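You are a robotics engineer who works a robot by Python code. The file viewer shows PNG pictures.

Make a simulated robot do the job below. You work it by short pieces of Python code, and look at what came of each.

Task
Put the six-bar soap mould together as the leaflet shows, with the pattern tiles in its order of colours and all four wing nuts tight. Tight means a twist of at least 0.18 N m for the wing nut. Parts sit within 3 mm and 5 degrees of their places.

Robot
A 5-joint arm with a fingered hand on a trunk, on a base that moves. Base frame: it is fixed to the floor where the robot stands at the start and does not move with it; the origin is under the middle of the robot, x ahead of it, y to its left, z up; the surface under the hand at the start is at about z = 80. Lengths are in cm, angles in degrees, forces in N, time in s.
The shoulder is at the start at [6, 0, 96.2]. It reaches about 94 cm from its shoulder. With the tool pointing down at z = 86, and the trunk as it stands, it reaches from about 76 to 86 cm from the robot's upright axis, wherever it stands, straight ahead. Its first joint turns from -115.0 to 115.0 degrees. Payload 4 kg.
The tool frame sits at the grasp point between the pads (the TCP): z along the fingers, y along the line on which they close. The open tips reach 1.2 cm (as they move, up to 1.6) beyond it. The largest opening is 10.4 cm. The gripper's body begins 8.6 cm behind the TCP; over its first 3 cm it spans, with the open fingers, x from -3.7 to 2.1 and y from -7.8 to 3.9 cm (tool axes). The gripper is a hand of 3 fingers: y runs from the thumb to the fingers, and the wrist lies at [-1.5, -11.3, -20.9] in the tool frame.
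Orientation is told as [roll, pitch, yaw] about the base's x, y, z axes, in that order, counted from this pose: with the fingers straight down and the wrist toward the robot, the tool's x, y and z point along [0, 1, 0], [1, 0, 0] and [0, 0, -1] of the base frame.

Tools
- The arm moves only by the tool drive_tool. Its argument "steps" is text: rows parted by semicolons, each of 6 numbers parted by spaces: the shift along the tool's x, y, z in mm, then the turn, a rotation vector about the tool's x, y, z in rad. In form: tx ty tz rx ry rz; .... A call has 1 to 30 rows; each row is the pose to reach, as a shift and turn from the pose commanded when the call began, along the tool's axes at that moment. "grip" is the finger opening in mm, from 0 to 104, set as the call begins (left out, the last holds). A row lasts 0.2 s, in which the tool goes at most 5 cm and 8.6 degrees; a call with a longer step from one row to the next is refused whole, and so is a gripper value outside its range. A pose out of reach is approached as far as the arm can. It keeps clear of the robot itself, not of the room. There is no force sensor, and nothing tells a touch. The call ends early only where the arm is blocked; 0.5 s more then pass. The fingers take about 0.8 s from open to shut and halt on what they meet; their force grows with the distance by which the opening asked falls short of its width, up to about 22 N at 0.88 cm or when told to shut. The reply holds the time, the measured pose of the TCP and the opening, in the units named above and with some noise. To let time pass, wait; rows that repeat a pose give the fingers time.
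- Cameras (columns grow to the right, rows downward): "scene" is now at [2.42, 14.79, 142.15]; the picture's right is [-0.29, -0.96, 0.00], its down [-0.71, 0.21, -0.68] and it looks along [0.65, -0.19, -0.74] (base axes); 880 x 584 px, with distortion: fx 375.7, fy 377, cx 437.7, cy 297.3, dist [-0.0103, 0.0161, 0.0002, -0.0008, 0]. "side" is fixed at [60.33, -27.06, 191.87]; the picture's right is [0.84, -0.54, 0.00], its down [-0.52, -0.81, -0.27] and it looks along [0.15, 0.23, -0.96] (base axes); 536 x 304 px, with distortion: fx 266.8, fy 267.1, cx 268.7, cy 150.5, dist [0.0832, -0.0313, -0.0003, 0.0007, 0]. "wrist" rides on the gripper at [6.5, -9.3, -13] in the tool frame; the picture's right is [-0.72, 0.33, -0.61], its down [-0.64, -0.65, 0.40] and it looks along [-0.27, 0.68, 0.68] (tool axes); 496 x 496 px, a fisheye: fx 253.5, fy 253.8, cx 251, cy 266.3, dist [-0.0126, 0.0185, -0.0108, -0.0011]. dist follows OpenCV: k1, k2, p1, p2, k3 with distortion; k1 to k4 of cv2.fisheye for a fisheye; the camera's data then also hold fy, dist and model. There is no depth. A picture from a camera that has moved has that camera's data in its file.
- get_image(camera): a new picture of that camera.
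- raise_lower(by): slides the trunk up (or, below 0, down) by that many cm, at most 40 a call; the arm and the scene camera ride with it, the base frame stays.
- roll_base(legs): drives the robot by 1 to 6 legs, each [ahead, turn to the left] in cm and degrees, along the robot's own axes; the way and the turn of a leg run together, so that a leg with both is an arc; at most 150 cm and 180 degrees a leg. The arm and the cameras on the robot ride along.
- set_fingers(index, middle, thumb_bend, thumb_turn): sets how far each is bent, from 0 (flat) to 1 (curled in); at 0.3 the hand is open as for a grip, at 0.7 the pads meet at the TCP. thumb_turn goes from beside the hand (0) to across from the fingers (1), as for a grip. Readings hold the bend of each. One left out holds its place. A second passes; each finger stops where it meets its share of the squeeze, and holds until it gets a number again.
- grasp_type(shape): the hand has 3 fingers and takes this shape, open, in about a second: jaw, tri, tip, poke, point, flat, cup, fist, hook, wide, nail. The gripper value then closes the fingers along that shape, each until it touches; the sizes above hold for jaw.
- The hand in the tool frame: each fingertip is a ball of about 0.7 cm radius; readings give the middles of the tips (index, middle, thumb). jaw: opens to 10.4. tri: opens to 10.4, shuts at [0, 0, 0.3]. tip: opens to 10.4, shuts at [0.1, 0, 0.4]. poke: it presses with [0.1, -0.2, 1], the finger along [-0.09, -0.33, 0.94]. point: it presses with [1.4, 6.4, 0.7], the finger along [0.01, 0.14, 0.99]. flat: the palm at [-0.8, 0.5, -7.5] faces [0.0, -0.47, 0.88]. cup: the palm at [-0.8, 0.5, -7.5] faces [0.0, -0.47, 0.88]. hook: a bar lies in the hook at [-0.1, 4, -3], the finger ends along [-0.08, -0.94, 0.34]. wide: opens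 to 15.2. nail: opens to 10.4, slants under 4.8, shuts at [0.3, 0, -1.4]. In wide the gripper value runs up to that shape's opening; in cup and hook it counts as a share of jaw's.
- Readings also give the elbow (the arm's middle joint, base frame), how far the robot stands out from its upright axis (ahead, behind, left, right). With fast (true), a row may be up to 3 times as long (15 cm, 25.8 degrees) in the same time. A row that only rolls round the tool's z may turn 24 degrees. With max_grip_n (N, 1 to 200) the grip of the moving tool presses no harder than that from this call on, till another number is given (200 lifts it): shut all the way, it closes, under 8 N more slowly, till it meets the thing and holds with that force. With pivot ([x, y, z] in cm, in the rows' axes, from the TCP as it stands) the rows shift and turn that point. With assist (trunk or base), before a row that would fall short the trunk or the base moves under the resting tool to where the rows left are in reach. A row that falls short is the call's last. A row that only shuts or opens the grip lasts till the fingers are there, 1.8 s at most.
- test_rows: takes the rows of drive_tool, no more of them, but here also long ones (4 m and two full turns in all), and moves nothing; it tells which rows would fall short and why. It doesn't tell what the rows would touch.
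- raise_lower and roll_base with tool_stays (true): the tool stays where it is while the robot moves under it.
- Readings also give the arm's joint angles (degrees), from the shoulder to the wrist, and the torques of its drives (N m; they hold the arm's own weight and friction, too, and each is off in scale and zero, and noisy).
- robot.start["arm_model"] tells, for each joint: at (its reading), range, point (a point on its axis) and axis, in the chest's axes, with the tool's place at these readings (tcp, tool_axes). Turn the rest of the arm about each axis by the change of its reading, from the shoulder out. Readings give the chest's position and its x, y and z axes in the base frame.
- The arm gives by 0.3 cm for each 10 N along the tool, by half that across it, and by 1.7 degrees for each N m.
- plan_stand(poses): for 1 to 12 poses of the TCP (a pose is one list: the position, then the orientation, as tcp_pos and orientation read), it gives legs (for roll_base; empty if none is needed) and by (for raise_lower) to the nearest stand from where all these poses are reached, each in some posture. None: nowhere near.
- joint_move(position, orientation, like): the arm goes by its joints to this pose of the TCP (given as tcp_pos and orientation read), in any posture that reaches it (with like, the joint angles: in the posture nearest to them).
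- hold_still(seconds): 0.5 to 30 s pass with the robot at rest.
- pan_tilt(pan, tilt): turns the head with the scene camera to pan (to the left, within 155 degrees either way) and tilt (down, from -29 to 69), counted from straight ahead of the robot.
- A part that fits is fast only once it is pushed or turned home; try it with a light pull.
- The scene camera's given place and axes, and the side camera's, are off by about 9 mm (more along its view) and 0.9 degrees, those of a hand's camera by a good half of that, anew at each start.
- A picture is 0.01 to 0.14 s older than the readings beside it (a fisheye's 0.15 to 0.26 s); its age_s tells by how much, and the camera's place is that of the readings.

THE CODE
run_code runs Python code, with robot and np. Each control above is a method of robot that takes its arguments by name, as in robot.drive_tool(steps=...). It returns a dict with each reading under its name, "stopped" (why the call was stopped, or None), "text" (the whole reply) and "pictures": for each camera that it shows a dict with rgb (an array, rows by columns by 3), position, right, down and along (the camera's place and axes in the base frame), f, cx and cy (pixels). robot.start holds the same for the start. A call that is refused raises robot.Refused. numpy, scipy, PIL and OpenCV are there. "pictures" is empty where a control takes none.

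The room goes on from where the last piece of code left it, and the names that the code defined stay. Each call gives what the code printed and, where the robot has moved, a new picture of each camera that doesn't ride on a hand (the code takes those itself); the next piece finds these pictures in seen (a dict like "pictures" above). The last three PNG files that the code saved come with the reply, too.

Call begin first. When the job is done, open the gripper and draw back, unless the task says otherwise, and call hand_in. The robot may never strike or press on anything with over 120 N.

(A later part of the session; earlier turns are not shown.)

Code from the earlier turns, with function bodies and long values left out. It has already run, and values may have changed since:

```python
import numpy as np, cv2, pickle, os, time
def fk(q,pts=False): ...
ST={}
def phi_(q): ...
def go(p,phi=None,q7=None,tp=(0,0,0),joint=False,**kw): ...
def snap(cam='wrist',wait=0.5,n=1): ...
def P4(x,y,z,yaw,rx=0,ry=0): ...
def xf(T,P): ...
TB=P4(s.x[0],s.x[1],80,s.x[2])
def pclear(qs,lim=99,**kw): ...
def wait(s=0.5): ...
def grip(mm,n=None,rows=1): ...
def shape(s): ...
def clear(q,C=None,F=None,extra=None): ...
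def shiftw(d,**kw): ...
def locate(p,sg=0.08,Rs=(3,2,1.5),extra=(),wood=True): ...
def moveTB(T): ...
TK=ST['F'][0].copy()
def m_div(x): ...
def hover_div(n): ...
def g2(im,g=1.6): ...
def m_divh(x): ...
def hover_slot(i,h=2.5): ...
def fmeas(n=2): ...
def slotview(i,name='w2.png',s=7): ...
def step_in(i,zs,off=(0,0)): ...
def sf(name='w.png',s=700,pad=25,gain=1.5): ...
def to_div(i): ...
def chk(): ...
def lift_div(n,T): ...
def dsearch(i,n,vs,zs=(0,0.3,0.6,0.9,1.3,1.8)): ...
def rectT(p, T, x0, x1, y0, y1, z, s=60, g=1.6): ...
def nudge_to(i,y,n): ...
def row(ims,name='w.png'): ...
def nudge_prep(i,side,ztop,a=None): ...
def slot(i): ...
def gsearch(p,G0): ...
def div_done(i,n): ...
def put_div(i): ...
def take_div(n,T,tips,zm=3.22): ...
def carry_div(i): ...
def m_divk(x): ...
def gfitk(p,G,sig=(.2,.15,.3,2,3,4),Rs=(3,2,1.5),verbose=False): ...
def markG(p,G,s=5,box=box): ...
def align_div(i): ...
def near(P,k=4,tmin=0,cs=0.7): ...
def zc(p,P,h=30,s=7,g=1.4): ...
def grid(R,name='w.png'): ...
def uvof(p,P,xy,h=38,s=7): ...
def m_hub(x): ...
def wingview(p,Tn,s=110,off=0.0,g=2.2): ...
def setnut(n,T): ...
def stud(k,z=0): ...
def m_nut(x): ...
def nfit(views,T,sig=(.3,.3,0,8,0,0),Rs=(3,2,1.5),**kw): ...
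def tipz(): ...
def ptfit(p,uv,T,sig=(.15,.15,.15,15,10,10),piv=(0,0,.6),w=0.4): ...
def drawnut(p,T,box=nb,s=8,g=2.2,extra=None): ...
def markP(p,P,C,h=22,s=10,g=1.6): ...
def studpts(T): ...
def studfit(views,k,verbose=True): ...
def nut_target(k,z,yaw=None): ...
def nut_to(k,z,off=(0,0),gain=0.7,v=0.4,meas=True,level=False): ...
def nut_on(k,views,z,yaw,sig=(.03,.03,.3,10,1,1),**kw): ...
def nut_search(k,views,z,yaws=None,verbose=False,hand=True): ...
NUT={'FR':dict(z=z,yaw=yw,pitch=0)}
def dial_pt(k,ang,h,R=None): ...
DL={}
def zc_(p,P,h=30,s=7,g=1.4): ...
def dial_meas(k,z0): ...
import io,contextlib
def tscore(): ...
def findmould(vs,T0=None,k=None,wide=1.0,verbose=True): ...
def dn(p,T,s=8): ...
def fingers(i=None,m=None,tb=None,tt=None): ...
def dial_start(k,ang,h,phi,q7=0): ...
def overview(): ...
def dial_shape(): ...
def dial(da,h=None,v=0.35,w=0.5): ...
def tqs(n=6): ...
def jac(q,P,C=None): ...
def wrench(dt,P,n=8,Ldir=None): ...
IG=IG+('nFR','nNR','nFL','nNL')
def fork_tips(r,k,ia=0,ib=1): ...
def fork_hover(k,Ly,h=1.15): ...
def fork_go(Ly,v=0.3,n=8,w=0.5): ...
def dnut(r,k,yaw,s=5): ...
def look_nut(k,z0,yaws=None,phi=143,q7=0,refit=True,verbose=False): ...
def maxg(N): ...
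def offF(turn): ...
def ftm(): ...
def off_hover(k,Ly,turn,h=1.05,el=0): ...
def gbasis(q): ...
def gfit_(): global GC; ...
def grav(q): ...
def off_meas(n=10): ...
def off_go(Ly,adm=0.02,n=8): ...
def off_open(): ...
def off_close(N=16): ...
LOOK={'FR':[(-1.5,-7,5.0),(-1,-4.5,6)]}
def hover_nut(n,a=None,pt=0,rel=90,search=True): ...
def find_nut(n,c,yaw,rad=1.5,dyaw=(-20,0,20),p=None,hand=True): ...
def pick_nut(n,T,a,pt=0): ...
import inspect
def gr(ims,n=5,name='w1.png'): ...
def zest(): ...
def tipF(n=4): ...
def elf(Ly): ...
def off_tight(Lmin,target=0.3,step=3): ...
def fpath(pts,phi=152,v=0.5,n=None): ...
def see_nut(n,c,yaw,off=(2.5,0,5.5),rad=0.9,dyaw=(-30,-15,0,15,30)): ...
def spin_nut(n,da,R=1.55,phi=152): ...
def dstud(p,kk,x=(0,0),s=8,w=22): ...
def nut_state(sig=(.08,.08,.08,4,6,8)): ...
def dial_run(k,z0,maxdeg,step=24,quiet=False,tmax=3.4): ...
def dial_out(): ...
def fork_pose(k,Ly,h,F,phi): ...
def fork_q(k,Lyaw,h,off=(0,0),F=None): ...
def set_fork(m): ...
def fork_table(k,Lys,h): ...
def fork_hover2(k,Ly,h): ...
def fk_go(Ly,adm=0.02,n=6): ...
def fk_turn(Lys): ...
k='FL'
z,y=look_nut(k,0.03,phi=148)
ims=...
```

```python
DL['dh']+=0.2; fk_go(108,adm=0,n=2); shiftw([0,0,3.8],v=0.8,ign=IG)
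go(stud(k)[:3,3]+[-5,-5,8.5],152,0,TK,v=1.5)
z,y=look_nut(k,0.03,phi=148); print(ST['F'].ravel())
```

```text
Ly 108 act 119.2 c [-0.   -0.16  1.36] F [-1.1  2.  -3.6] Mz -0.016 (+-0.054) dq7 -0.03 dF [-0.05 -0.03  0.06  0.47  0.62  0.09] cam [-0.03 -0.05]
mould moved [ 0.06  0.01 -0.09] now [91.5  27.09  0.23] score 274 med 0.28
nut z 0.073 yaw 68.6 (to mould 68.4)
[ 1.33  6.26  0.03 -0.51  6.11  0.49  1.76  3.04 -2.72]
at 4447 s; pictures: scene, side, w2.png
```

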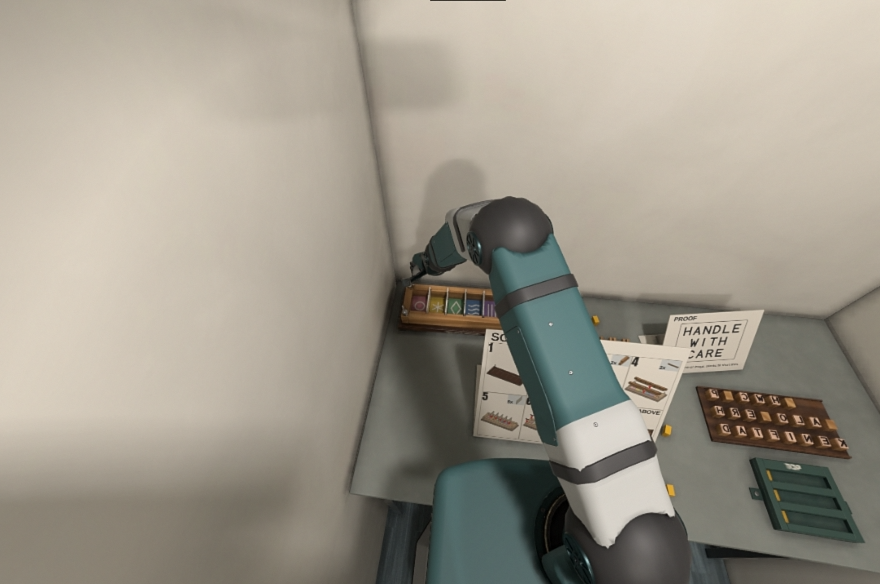

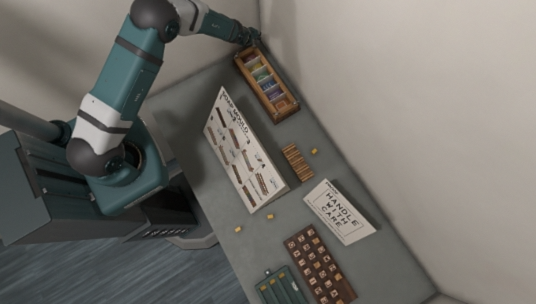

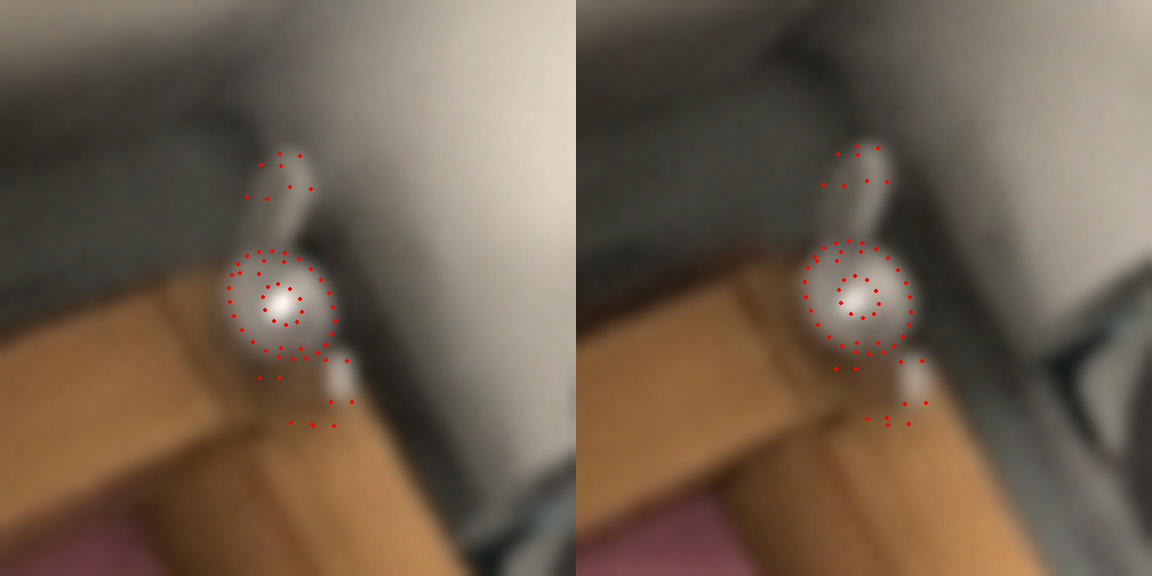

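```python
set_fork(0.41); DL['pf']=lambda Ly:float(np.interp(Ly,[54,70,90,112],[154,155,152,154]))
fork_table(k,(111,100,85,70,55),1.22)
```

```text
fork [ 1.33  6.26  0.03 -1.14  4.51  0.39  1.76  3.04 -2.72] [0.29, 0.41, 1.0, 0.61] dist 3.05 beta 55
111 [-27.  73.  67.  14. -34.] phi 154 dz -0.70 {'left': 2.97, 'studs': 0.34, 'endB': 0.42, 'longA': 0.23}
100 [-27.  72.  69.  12. -21.] phi 153 dz -0.41 {'left': 3.14, 'studs': 0.43, 'endB': 0.72, 'longA': 0.39}
85 [-27.  72.  70.  11.  -4.] phi 153 dz -0.02 {'studs': 0.46, 'endB': 0.99, 'longA': 0.57}
70 [-27.  72.  69.  14.  13.] phi 155 dz 0.20 {'left': 2.72, 'studs': 0.4, 'pink': 3.43, 'endB': 0.68, 'longA': 0.46}
55 [-28.  72.  71.  12.  29.] phi 154 dz 0.45 {'left': 1.66, 'studs': 0.38, 'pink': 3.27, 'endB': 0.38, 'longA': 0.33}
at 4449 s; pictures: scene, side
```

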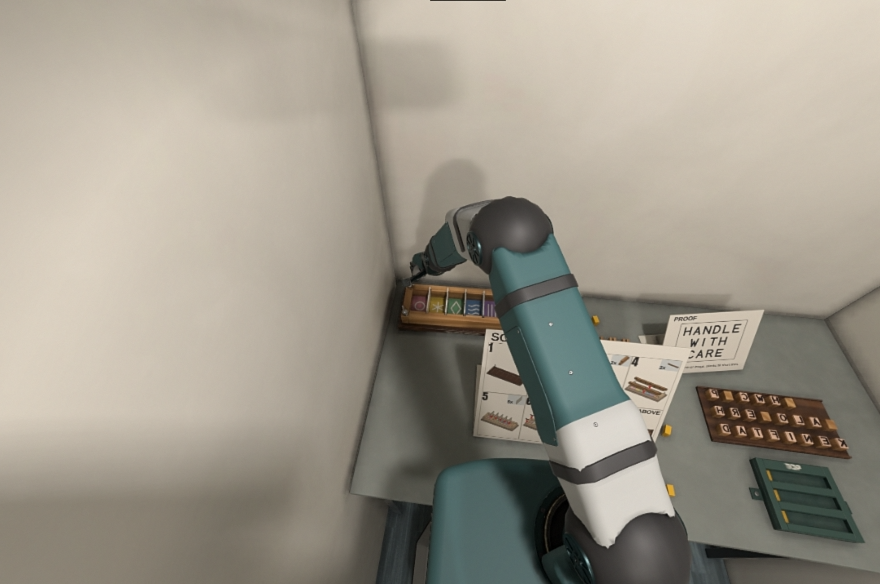

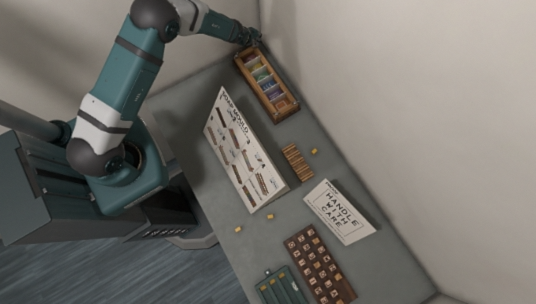

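```python
ims=[fork_hover2(k,109,1.2),fk_go(109)]
if abs(DL['W'][2])<3: ims+=fk_turn((101,95,89,83,77,71,65,60,55))
row(ims[:1]+ims[-4:],'w1.png')
```

```text
centre [-0.13 -0.03  2.97] L 109.1 cam [-0.08  0.05  0.16] med 0.43
centre [-0.12 -0.04  2.97] L 109.1 cam [-0.08  0.04  0.15] med 0.43
centre [-0.13 -0.03  2.98] L 109.1 cam [-0.08  0.05  0.16] med 0.44
Ly 109 act 109.1 c [-0.06 -0.02  1.28] F [ 0.2 -0.5 -0.2] Mz -0.018 (+-0.044) dq7 0.01 dF [0. 0. 0. 0. 0. 0.] cam [-0.17  0.08]
Ly 101 act 101.2 c [-0.04 -0.04  1.21] F [ 0.7 -0.1 -0.4] Mz 0.002 (+-0.045) dq7 0.00 dF [0. 0. 0. 0. 0. 0.] cam [-0.14  0.01]
Ly 95 act 93.1 c [-0.32 -0.21  1.16] F [ 0.3  0.1 -0.4] Mz -0.008 (+-0.045) dq7 0.01 dF [ 0.11 -0.11 -0.01 -0.17 -0.45  0.15] cam [-0.18  0.07]
Ly 89 act 99.0 c [0.13 0.19 1.22] F [ 1.5  1.4 -1.2] Mz -0.048 (+-0.048) dq7 0.06 dF [ 0.24  0.01 -0.05  0.26  0.6  -0.1 ] cam [-0.01  0.01]
Ly 83 act 84.5 c [-0.38 -0.37  1.11] F [ 2.2 -0.2 -0.7] Mz -0.014 (+-0.046) dq7 0.05 dF [ 0.14 -0.18 -0.06 -0.32 -0.39  0.17] cam [-0.07  0.02]
Ly 77 act 80.8 c [-0.43 -0.22  1.05] F [ 2.7  0.5 -0.4] Mz -0.062 (+-0.047) dq7 0.10 dF [ 0.24 -0.28  0.07 -0.32 -0.39  0.17] cam [-0.   -0.01]
Ly 71 act 75.3 c [-0.46 -0.23  1.06] F [3.1 0.3 0.2] Mz -0.065 (+-0.047) dq7 0.11 dF [ 0.34 -0.18  0.05 -0.45 -0.42  0.08] cam [0.02 0.02]
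Ly 65 act 69.4 c [-0.51 -0.16  1.09] F [2.5 1.  0.4] Mz -0.172 (+-0.050) dq7 0.19 dF [ 0.34 -0.18  0.05 -0.45 -0.42  0.08] cam [ 0.09 -0.05]
Ly 60 act 65.6 c [-0.61 -0.15  1.08] F [ 4.1 -0.1 -1. ] Mz -0.152 (+-0.051) dq7 0.20 dF [ 0.41 -0.28 -0.04 -0.45 -0.42  0.08] cam [-0.02 -0.08]
Ly 55 act 60.9 c [-0.69 -0.07  1.1 ] F [ 3.4  0.5 -0.4] Mz -0.128 (+-0.050) dq7 0.16 dF [ 0.48 -0.22 -0.04 -0.45 -0.42  0.08] cam [-0.05 -0.08]
at 4509 s; pictures: scene, side, w1.png
```

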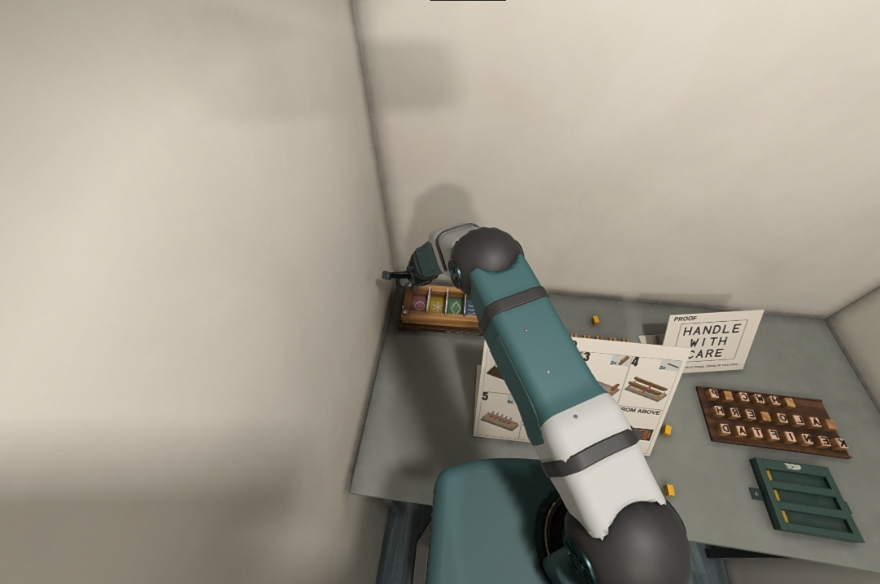

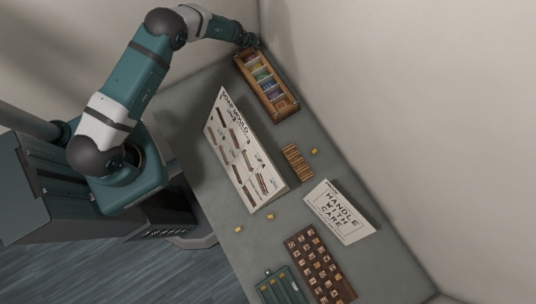

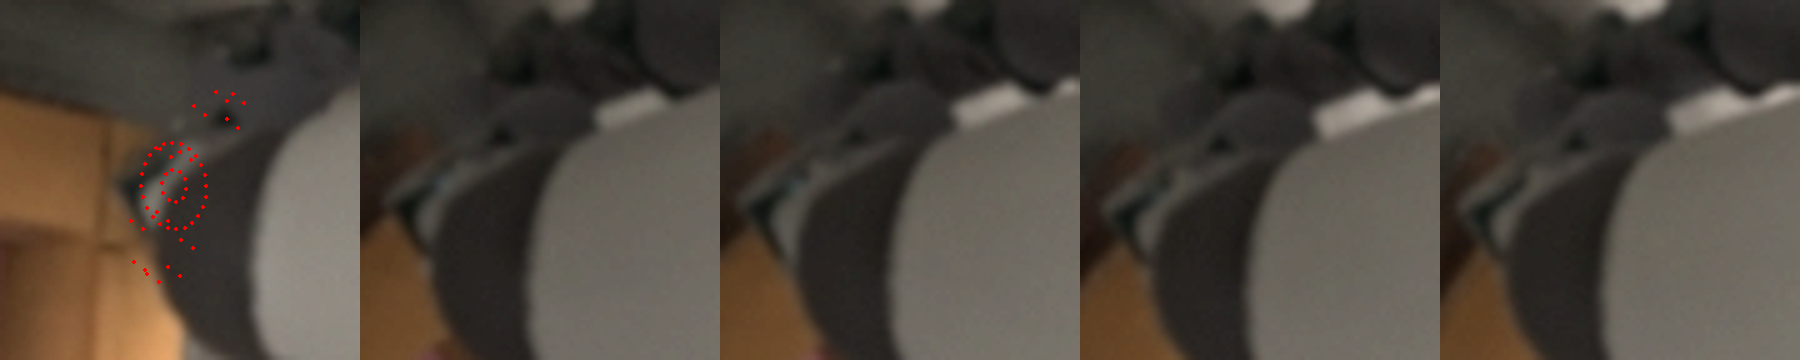

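```python
DL['off']=DL['off']+[0.15,0]; fk_go(DL['Ly']+20,adm=0,n=2); shiftw([0,0,3.8],v=0.8,ign=IG)
go(stud(k)[:3,3]+[-5,-5,8.5],152,0,TK,v=1.5)
z,y=look_nut(k,0.03,phi=148); print(ST['F'].ravel())
```

```text
Ly 75 act 74.6 c [-0.32 -0.23  1.13] F [ 0.5 -0.9 -0.2] Mz -0.031 (+-0.061) dq7 0.04 dF [ 0.14  0.05  0.02 -0.34 -0.32  0.12] cam [ 0.05 -0.02]
mould moved [ 0.01  0.03 -0.01] now [91.5  27.12  0.21] score 265 med 0.29
nut z 0.081 yaw 50.8 (to mould 50.6)
[ 1.28  6.32  0.02 -1.48  4.19  0.51  1.84  3.13 -2.7 ]
at 4520 s; pictures: scene, side, w2.png
```

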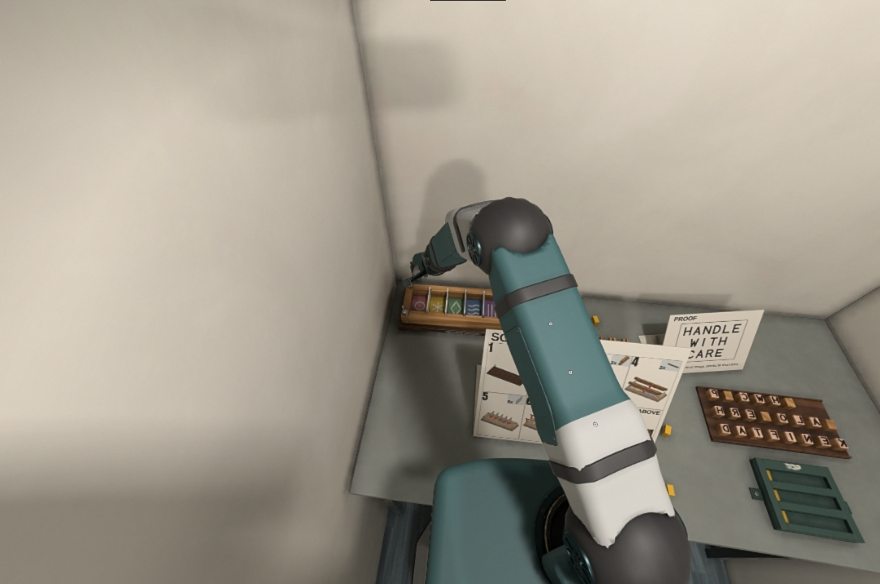

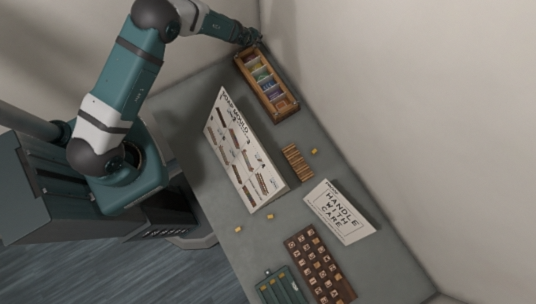

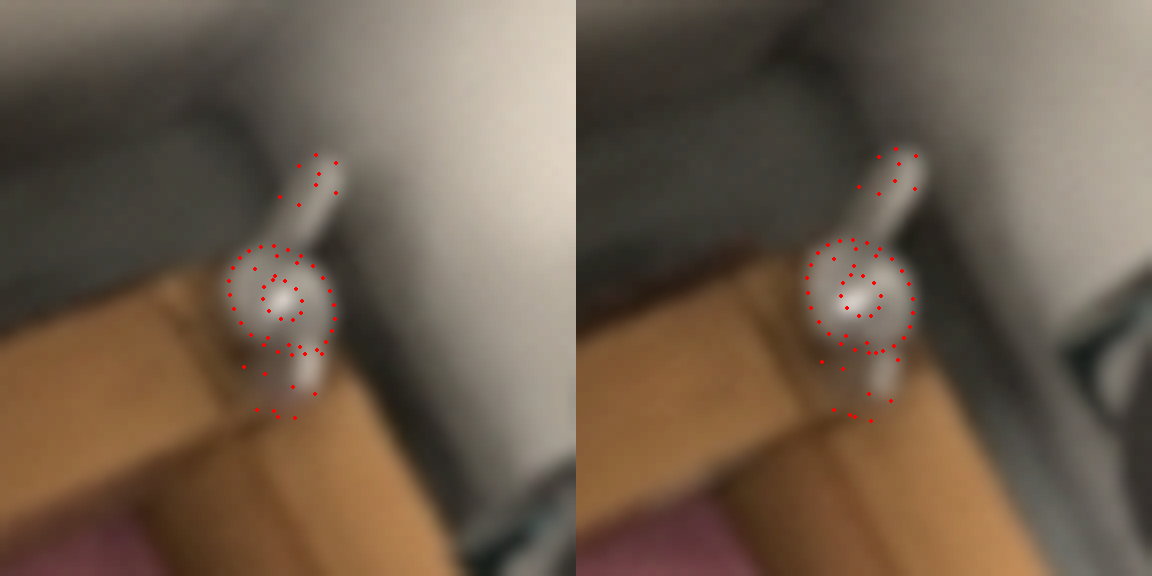

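```python
set_fork(0.50); set_fork(0.43); DL['pf']=lambda Ly:float(np.interp(Ly,[45,66,86,100],[153,155,151,150]))
fork_table(k,(92,80,65,50,45),1.15)
def fk_turn(Lys,adm=0.008):
    ims=[]
    for Ly in Lys:
        ims.append(fk_go(Ly,adm=adm))
        if np.abs(DL['W'][:3]).max()>6 or np.abs(ST['F'][:2]-DL['FF'][:2]).max()>0.9: print('STOP'); break
    return ims
ims=[fork_hover2(k,91,1.15),fk_go(91)]
if abs(DL['W'][2])<3: ims+=fk_turn((83,76,70,64,58,53,48))
row(ims[:1]+ims[-4:],'w1.png')
```

```text
fork [ 1.28  6.32  0.02 -1.14  3.31  0.36  1.84  3.13 -2.7 ] [0.28, 0.5, 1.0, 0.61] dist 3.88 beta 39
fork [ 1.28  6.32  0.02 -1.08  4.24  0.4   1.84  3.13 -2.7 ] [0.28, 0.43, 1.0, 0.62] dist 3.17 beta 49
92 [-27.  72.  71.   8. -19.] phi 151 dz -0.33 {'left': 3.15, 'studs': 0.38, 'endB': 0.83, 'longA': 0.33}
80 [-27.  72.  71.  10.  -5.] phi 152 dz -0.06 {'left': 3.46, 'studs': 0.41, 'pink': 3.48, 'endB': 0.85, 'longA': 0.45}
65 [-27.  72.  69.  14.  12.] phi 155 dz 0.13 {'left': 2.76, 'studs': 0.43, 'pink': 3.32, 'endB': 0.54, 'longA': 0.37}
50 [-28.  72.  71.  11.  28.] phi 153 dz 0.39 {'left': 1.76, 'studs': 0.39, 'pink': 3.16, 'endB': 0.26, 'longA': 0.23}
45 [-28.  72.  72.  10.  33.] phi 153 dz 0.46 {'left': 1.55, 'studs': 0.37, 'pink': 3.12, 'endB': 0.19, 'longA': 0.2}
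centre [-0.13 -0.05  2.79] L 90.9 cam [-0.07  0.03  0.18] med 0.38
centre [-0.14 -0.05  2.8 ] L 90.9 cam [-0.08  0.03  0.19] med 0.37
centre [-0.13 -0.06  2.8 ] L 90.9 cam [-0.07  0.02  0.2 ] med 0.39
Ly 91 act 90.9 c [-0.06  0.05  1.22] F [-0.6 -0.2  0.9] Mz -0.013 (+-0.047) dq7 0.01 dF [0. 0. 0. 0. 0. 0.] cam [-0.17  0.09]
Ly 83 act 83.4 c [ 0.01 -0.02  1.18] F [-0.2  0.1  0.1] Mz -0.021 (+-0.047) dq7 0.02 dF [0. 0. 0. 0. 0. 0.] cam [-0.11  0.  ]
Ly 76 act 76.9 c [-0.15 -0.06  1.29] F [ 0.3 -0.2  0.5] Mz -0.055 (+-0.047) dq7 0.06 dF [ 0.13 -0.1  -0.03 -0.1  -0.24  0.1 ] cam [-0.09  0.06]
Ly 70 act 75.4 c [-0.1  -0.18  1.06] F [ 1.3  0.3 -0.1] Mz -0.104 (+-0.047) dq7 0.12 dF [ 0.12 -0.23  0.15 -0.26 -0.15  0.17] cam [ 0.01 -0.01]
Ly 64 act 65.5 c [-0.31 -0.17  1.  ] F [2.2 2.  0.2] Mz -0.112 (+-0.047) dq7 0.13 dF [ 0.18 -0.22  0.13 -0.39 -0.61  0.21] cam [0.05 0.1 ]
Ly 58 act 71.6 c [0.   0.02 1.07] F [-0.8  0.9  0.6] Mz -0.105 (+-0.046) dq7 0.08 dF [ 0.33 -0.23 -0.04  0.22  0.55 -0.12] cam [-0.17 -0.12]
Ly 53 act 51.6 c [-0.64 -0.31  1.22] F [ 1.8 -1.  -0.2] Mz -0.059 (+-0.047) dq7 0.09 dF [ 0.12 -0.32  0.   -0.43 -0.88  0.3 ] cam [-0.07  0.06]
Ly 48 act 47.7 c [-0.57 -0.17  1.07] F [ 2.7 -1.4 -0.6] Mz -0.063 (+-0.049) dq7 0.11 dF [ 0.23 -0.28  0.14 -0.43 -0.88  0.3 ] cam [-0.01 -0.03]
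at 4577 s; pictures: scene, side, w1.png
```

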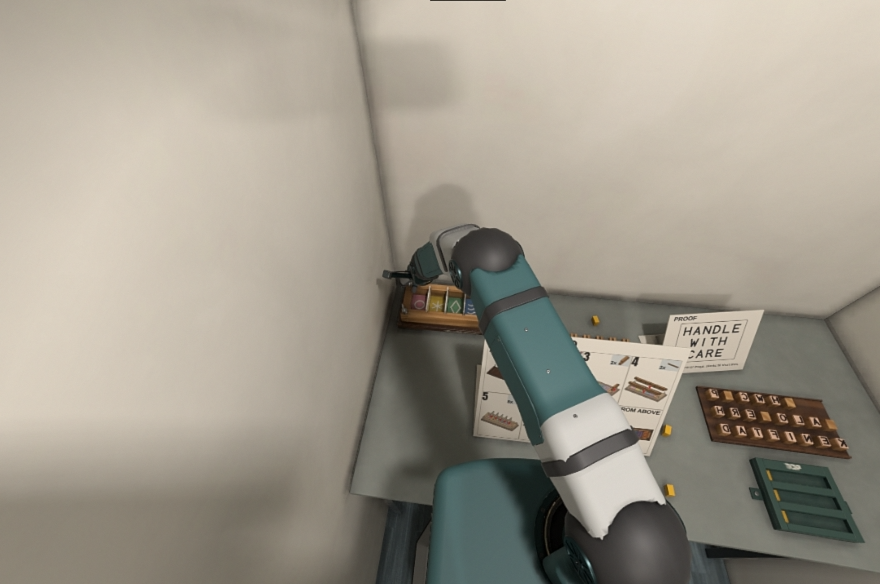

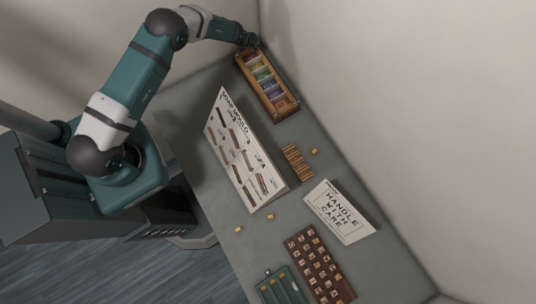

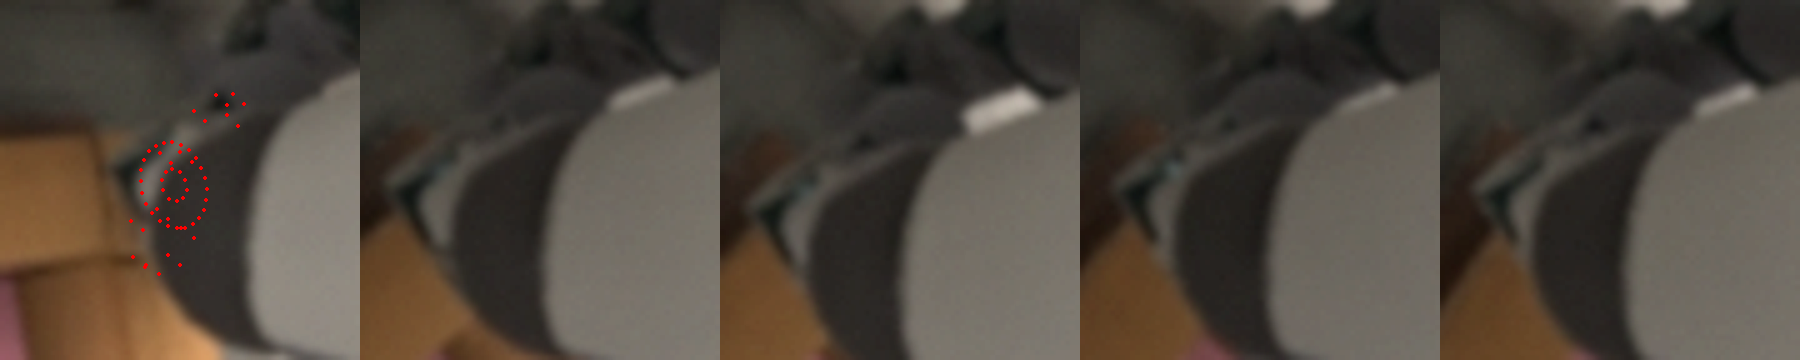

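```python
fk_go(DL['Ly']+10,adm=0,n=2); shiftw([0,0,3.8],v=0.8,ign=IG)
go(stud(k)[:3,3]+[-6,-6,9.5],150,0,TK,v=1.5)
grip(104,200,rows=2); shape('tip'); grip(40,rows=3); fingers(0.58,None,0.6,1.0); wait(1); print(ST['F'].ravel())
LOOK['FL']=[(-2.5,-6,5),(-1.5,-3.5,5.5)]
z,y=look_nut(k,0.03,phi=144)
DL['pf']=None
for kk,w in (('FL',y),('NL',NUT['NL']['yaw'])):
  for el in (0,-4,4):
    DL.update(ij=(0,2),FF=offF(1.0),el=el); o=[]
    for Ly in (w+27,w+12,w-3,w-18):
        try: q=fork_q(kk,Ly,1.05); c=pclear([q],4); o.append((round(Ly),round(phi_(q)),round(q[4]),c.get('left'),c.get('back')))
        except Exception as e: o.append((round(Ly),'no'))
    print(kk,el,o)
```

```text
Ly 58 act 54.6 c [-0.53 -0.18  1.25] F [-0.3  0.2  0.2] Mz 0.008 (+-0.060) dq7 -0.01 dF [ 0.16 -0.1  -0.02 -0.43 -0.88  0.3 ] cam [-0.13  0.02]
[ 0.53  2.41  0.37 -0.93 -0.42 -4.66 -0.02 -2.1   0.37]
mould moved [ 0.23  0.17 -0.86] now [91.73 27.29 -0.65] score 189 med 0.44
Traceback (most recent call last):
  File "code375", line 5, in <module>
    z,y=look_nut(k,0.03,phi=144)
        ~~~~~~~~^^^^^^^^^^^^^^^^
AssertionError
at 4594 s; pictures: scene, side
```

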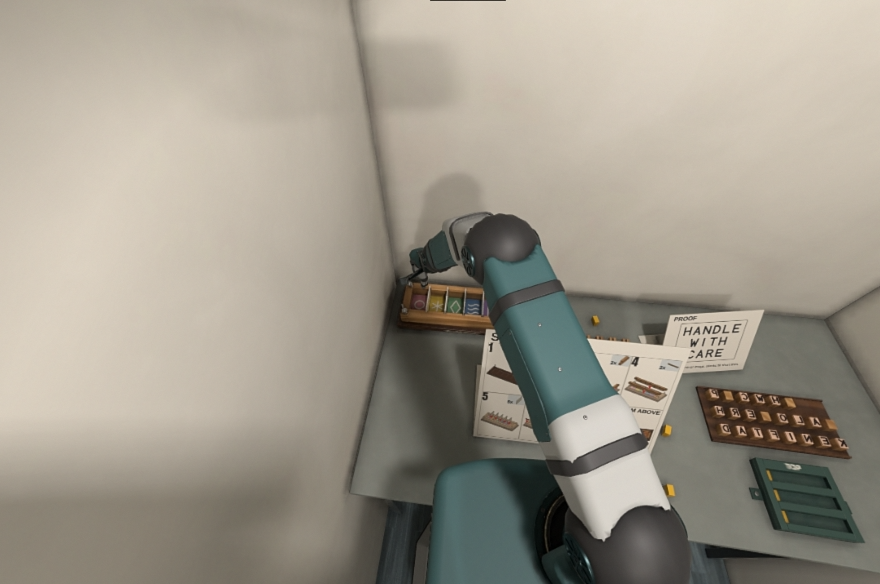

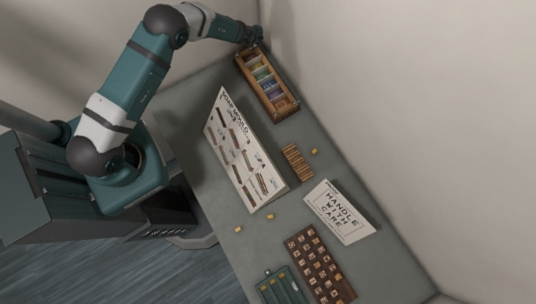

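```python
vs=[]
for d in ((-6,-7,7),(-6,-14,10),(-9,-5,7)):
    go(stud('FL')[:3,3]+d,147,0,TK,v=2); vs.append(snap(n=3))
Tm,med=findmould(vs,TB,'FL'); assert med<0.36; moveTB(Tm)
exec(inspect.getsource(look_nut).replace('med<0.42','med<0.46')) if False else None
vs=[locate(p,sg=0.12) for p in vs]; ims=[]
for kk in ('FL','NL'):
    z,y,T=nut_search(kk,[vs[0],vs[2]],0.03); print(kk,z,y); NUT[kk].update(z=z,yaw=y,T=T); setnut('n'+kk,P4(*stud(kk)[:3,3],y)); ims+=[dn(p,T,s=6) for p in (vs[0],vs[2])]
row(ims,'w2.png')
DL['pf']=None
for kk in ('FL','NL'):
  w=NUT[kk]['yaw']
  for el in (0,-4,4):
    DL.update(ij=(0,2),FF=offF(1.0),el=el); o=[]
    for Ly in (w+27,w+12,w-3,w-18):
        try: q=fork_q(kk,Ly,1.05); c=pclear([q],4); o.append((round(Ly),round(phi_(q)),round(q[4]),c.get('left'),c.get('back')))
        except Exception as e: o.append((round(Ly),'no'))
    print(kk,el,o)
```

```text
mould moved [ 0.24  0.14 -0.85] now [91.74 27.25 -0.64] score 502 med 0.21
FL 0.015068544977310694 37.397948086934974
NL 0.0886558193790421 32.97654257400032
FL 0 [(64, 131, -35, 0.43, 3.83), (49, 139, -16, 1.33, 2.61), (34, 142, 2, 2.66, 1.77), (19, 142, 20, 2.59, 1.12)]
FL -4 [(64, 126, -35, 0.57, None), (49, 135, -16, 1.46, 2.81), (34, 138, 2, 2.77, 1.97), (19, 138, 20, 3.07, 1.32)]
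FL 4 [(64, 136, -35, 0.31, 3.58), (49, 143, -16, 1.23, 2.41), (34, 146, 2, 2.51, 1.58), (19, 146, 20, 2.09, 0.95)]
NL 0 [(60, 136, -24, 0.74, None), (45, 141, -5, 1.8, None), (30, 142, 12, 3.23, None), (15, 141, 30, 3.47, None)]
NL -4 [(60, 132, -24, 0.89, None), (45, 137, -5, 1.93, None), (30, 138, 12, 3.35, None), (15, 137, 30, None, None)]
NL 4 [(60, 141, -24, 0.62, None), (45, 145, -5, 1.69, None), (30, 146, 12, 2.84, None), (15, 145, 30, 2.88, None)]
at 4600 s; pictures: scene, side, w2.png
```

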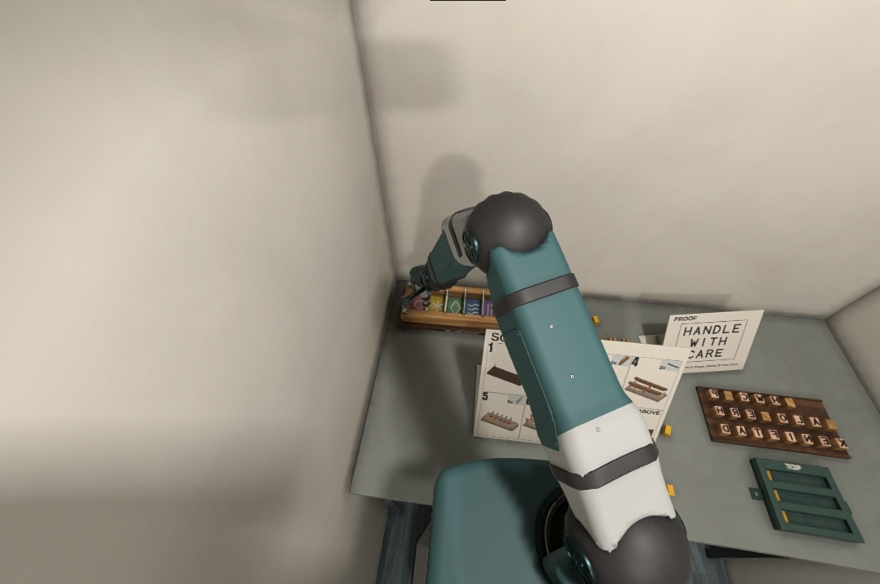

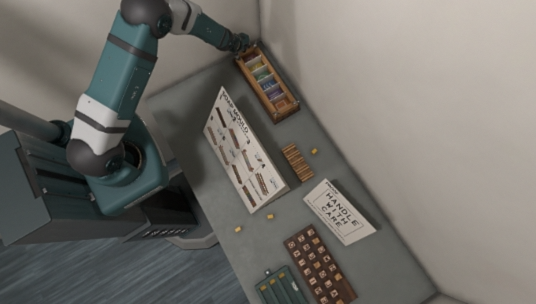

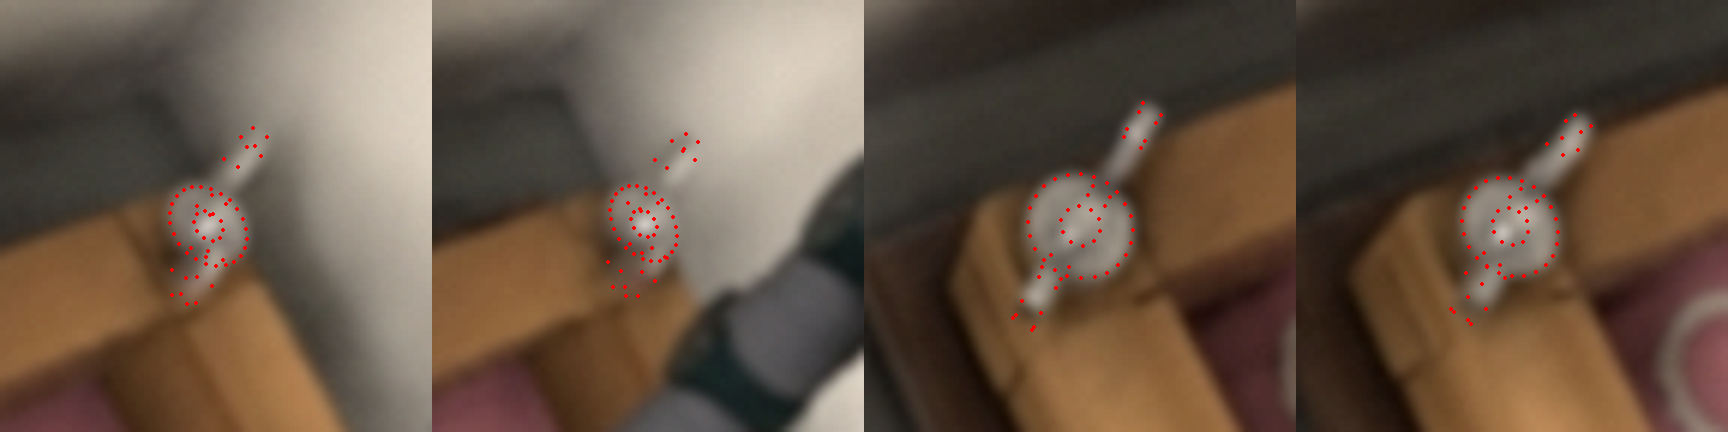

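```python
fingers(0.645,None,0.6,1.0); wait(1.5); print(ST['F'].ravel(),ST['r']['bend'])
for kk in ('FL','NL'):
  w=NUT[kk]['yaw']
  for el in (0,-4):
    DL.update(ij=(0,2),FF=offF(1.0),el=el); o=[]
    for Ly in (w+28,w+24,w+12,w-3,w-12):
        q=fork_q(kk,Ly,1.05); c=pclear([q],4); t=xf(ST['C0']@fk(q),ST['F'][[0,2]])-stud(kk)[:3,3]; o.append((round(Ly),round(phi_(q)),c.get('left'),c.get('back')))
    print(kk,el,o)
print(np.hypot(t[:,0],t[:,1]),t[:,2])
import dis
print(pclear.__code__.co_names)
```

```text
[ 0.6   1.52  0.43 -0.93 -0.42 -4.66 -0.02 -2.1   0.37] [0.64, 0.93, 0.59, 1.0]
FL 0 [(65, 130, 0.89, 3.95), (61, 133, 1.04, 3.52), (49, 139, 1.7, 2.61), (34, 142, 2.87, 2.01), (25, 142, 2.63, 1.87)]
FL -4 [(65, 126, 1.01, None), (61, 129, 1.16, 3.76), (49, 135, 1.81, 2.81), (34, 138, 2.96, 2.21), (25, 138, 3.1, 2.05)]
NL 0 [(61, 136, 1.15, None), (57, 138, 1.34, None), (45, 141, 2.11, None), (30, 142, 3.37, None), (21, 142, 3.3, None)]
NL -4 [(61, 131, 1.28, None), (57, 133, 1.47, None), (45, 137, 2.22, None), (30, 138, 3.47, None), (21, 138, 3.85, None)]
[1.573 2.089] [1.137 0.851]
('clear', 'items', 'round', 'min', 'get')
at 4603 s; pictures: scene, side
```

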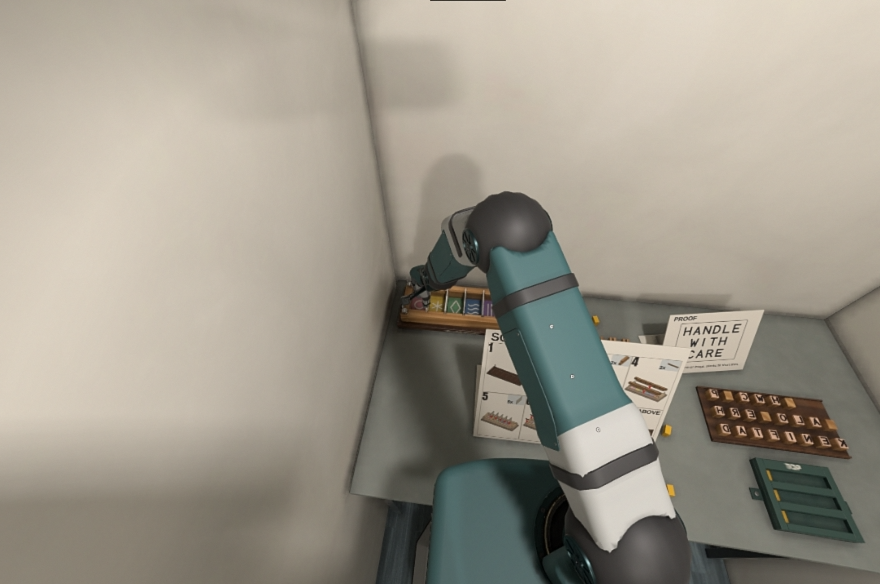

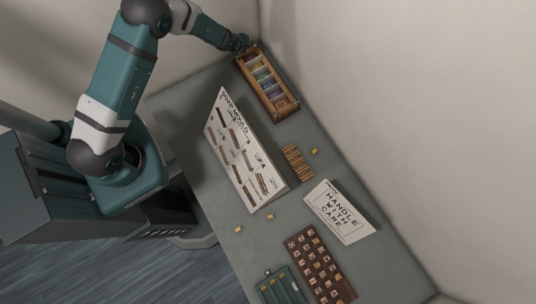

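```python
k='NL'; fingers(0.625,None,0.585,1.0); wait(1.0); print(ST['F'].ravel())
go(stud(k)[:3,3]+[-1,-4,7],142,-15,TK,v=1.5)
ims=[off_hover(k,61,1.0,h=1.1,el=-1)]; print(pclear([ST['qc']],3),(tqs(4).mean(0)-DL['t0']).round(2))
row(ims,'w1.png')
```

```text
[ 0.62  1.65  0.36 -0.93 -0.42 -4.66 -0.01 -2.31  0.32]
q [-32.562  68.41   90.238 -23.906 -25.068] phi 134.7 {'left': 1.07, 'studs': 0.67, 'endB': 0.5, 'longB': 0.24, 'nNL': -0.04} open tips [ 0.8   1.5   1.17 -1.15 -2.    1.04]
centre [-0.13  0.05  2.59] cam [-0.15  0.09  0.09] med 0.36
baseline [  0.61 -23.36  -4.96  -0.64   0.17]
Ly 61 R [2.18 2.35] ang [  61. -122.] z [1.56 1.23]  cam [-0.24  0.17] med 0.38
{'left': 0.77, 'studs': 1.13, 'endB': 0.92, 'longB': 0.3, 'nNL': 0.1} [ 0.39  0.06 -0.59  0.02  0.03]
at 4623 s; pictures: scene, side, w1.png
```

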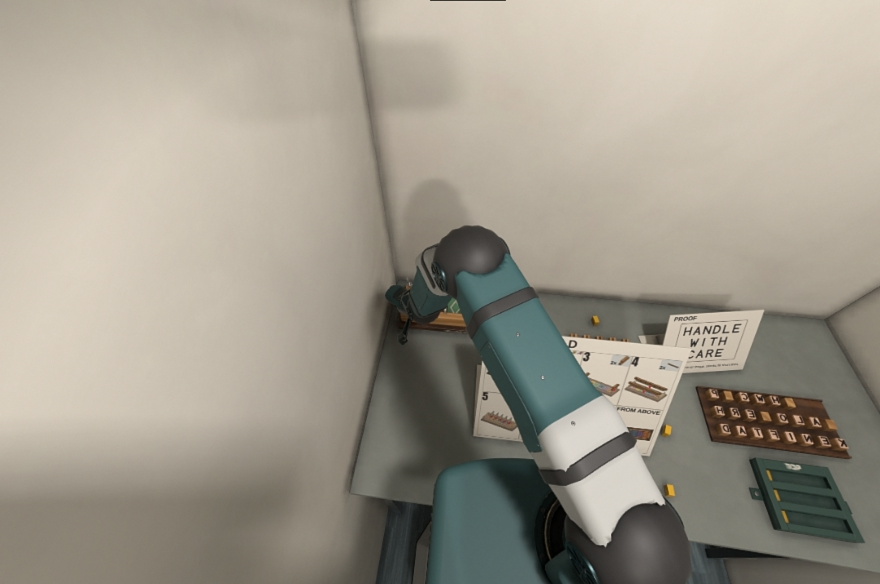

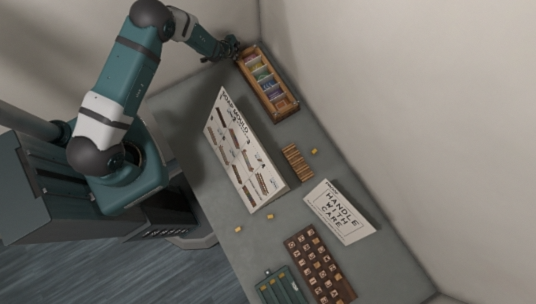

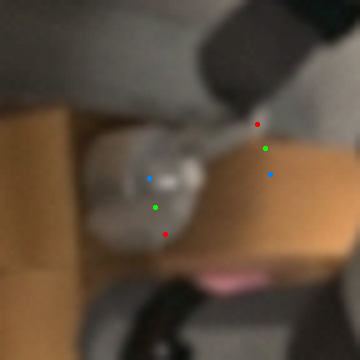

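```python
print(ST['F'].ravel())
DL['dh']-=0.25; DL['off']=DL['off']+[0.03,-0.05]; DL['W']=np.zeros(6)
ims=[off_go(61,adm=0,n=6)]; print(ST['F'].ravel())
if abs(DL['W'][2])<2.5: ims.append(off_close(16)); print(ST['F'].ravel())
row(ims,'w1.png')
```

```text
[ 0.72  1.68  0.42 -0.93 -0.42 -4.66 -0.01 -2.31  0.32]
Ly 61 R [1.4  2.47] ang [  76. -122.] z [1.02 1.1 ] F [-0.2 -1.7 -0.4] Mz -0.025 dq7 -0.039 (sd 0.05) cam [-0.24  0.15] med 0.36
[ 0.9   1.32  0.39 -0.93 -0.42 -4.66 -0.01 -2.4   0.24]
Ly 61 R [1.17 0.57] ang [  76. -109.] z [1.2  1.66] F [ 0.8  1.  -4.6] Mz -0.183 dq7 0.137 (sd 0.04) cam [-0.27  0.18] med 0.33
[ 0.83  1.1   0.42 -0.93 -0.42 -4.66  0.02 -0.46  0.05]
at 4635 s; pictures: scene, side, w1.png
```

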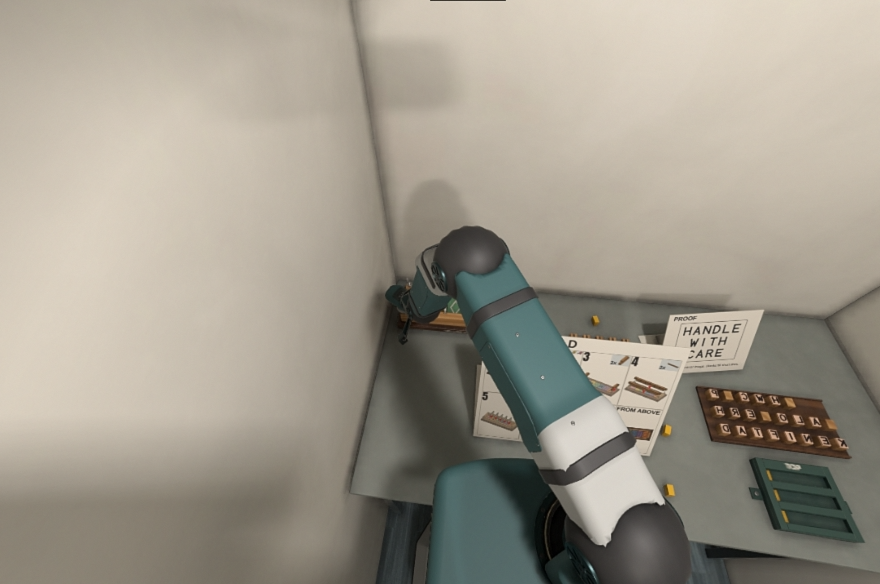

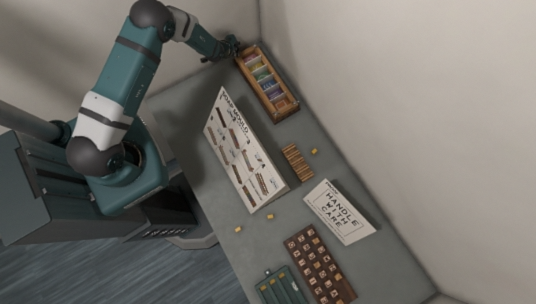

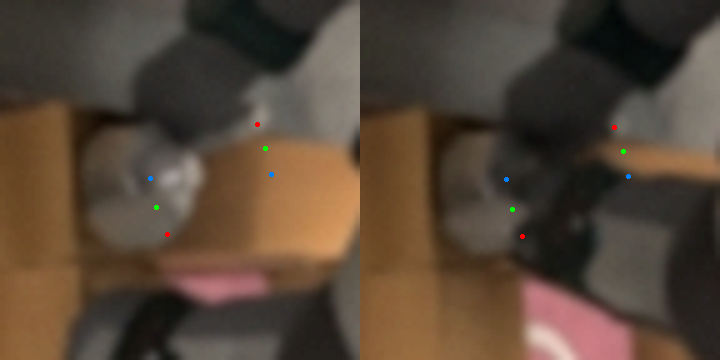

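```python
maxg(200); fingers(0.625,None,0.585,1.0); wait(0.8); ims=[off_meas(6)]; print(ST['F'].ravel())
for i in range(3):
    DL['dh']-=0.12; ims.append(off_go(61,adm=0,n=5))
    if DL['W'][2]<-1.6: break
print(ST['F'].ravel(),DL['dh']); row(ims,'w1.png')
```

```text
Ly 61 R [1.99 2.57] ang [  59. -117.] z [1.31 1.08] F [ 1.2 -0.3 -1.1] Mz 0.061 dq7 -0.083 (sd 0.06) cam [-0.25  0.1 ] med 0.37
[ 0.62  2.05  0.17 -0.93 -0.42 -4.66 -0.1  -2.46  0.22]
Ly 61 R [2.01 2.6 ] ang [  64. -117.] z [1.07 1.11] F [ 0.9  1.1 -2.6] Mz -0.008 dq7 0.021 (sd 0.06) cam [-0.18  0.06] med 0.38
[ 0.77  2.1   0.24 -0.93 -0.42 -4.66 -0.21 -2.4   0.09] -0.30299335855849835
at 4647 s; pictures: scene, side, w1.png
```

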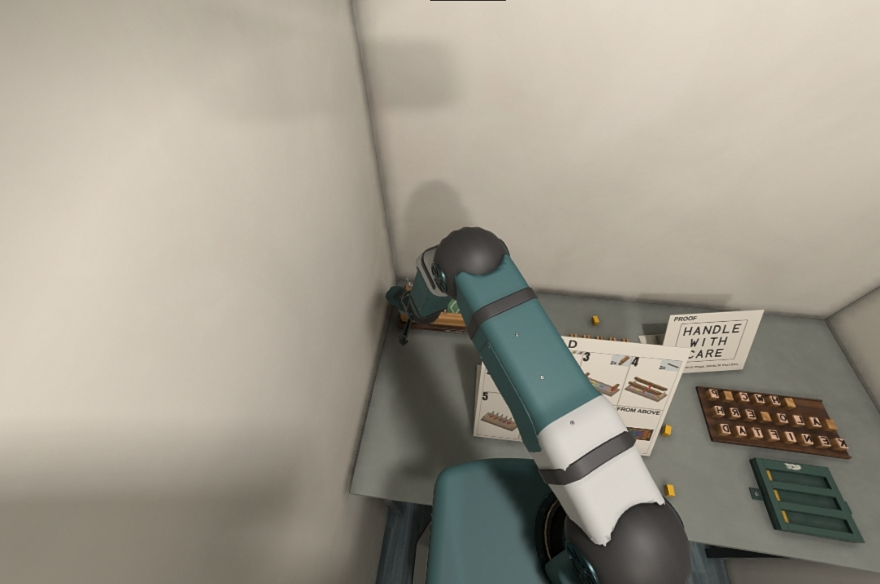

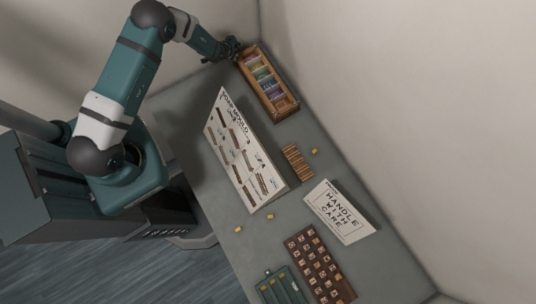

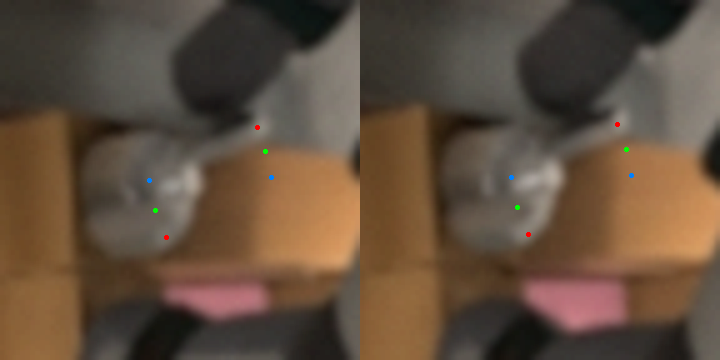

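```python
shiftw([0,-0.1,1.7],v=0.5,ign=IG); shiftw([-0.3,-1,2.5],v=1,ign=IG); go(stud(k)[:3,3]+[-2,-5,8],144,0,TK,v=1.5)
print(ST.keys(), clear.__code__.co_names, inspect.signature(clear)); print(ST.get('C'))
```

```text
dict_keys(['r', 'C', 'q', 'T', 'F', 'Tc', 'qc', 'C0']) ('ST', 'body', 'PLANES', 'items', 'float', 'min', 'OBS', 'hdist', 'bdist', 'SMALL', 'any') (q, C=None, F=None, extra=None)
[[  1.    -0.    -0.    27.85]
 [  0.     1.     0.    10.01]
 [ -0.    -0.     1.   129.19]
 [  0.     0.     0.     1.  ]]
at 4652 s; pictures: scene, side
```

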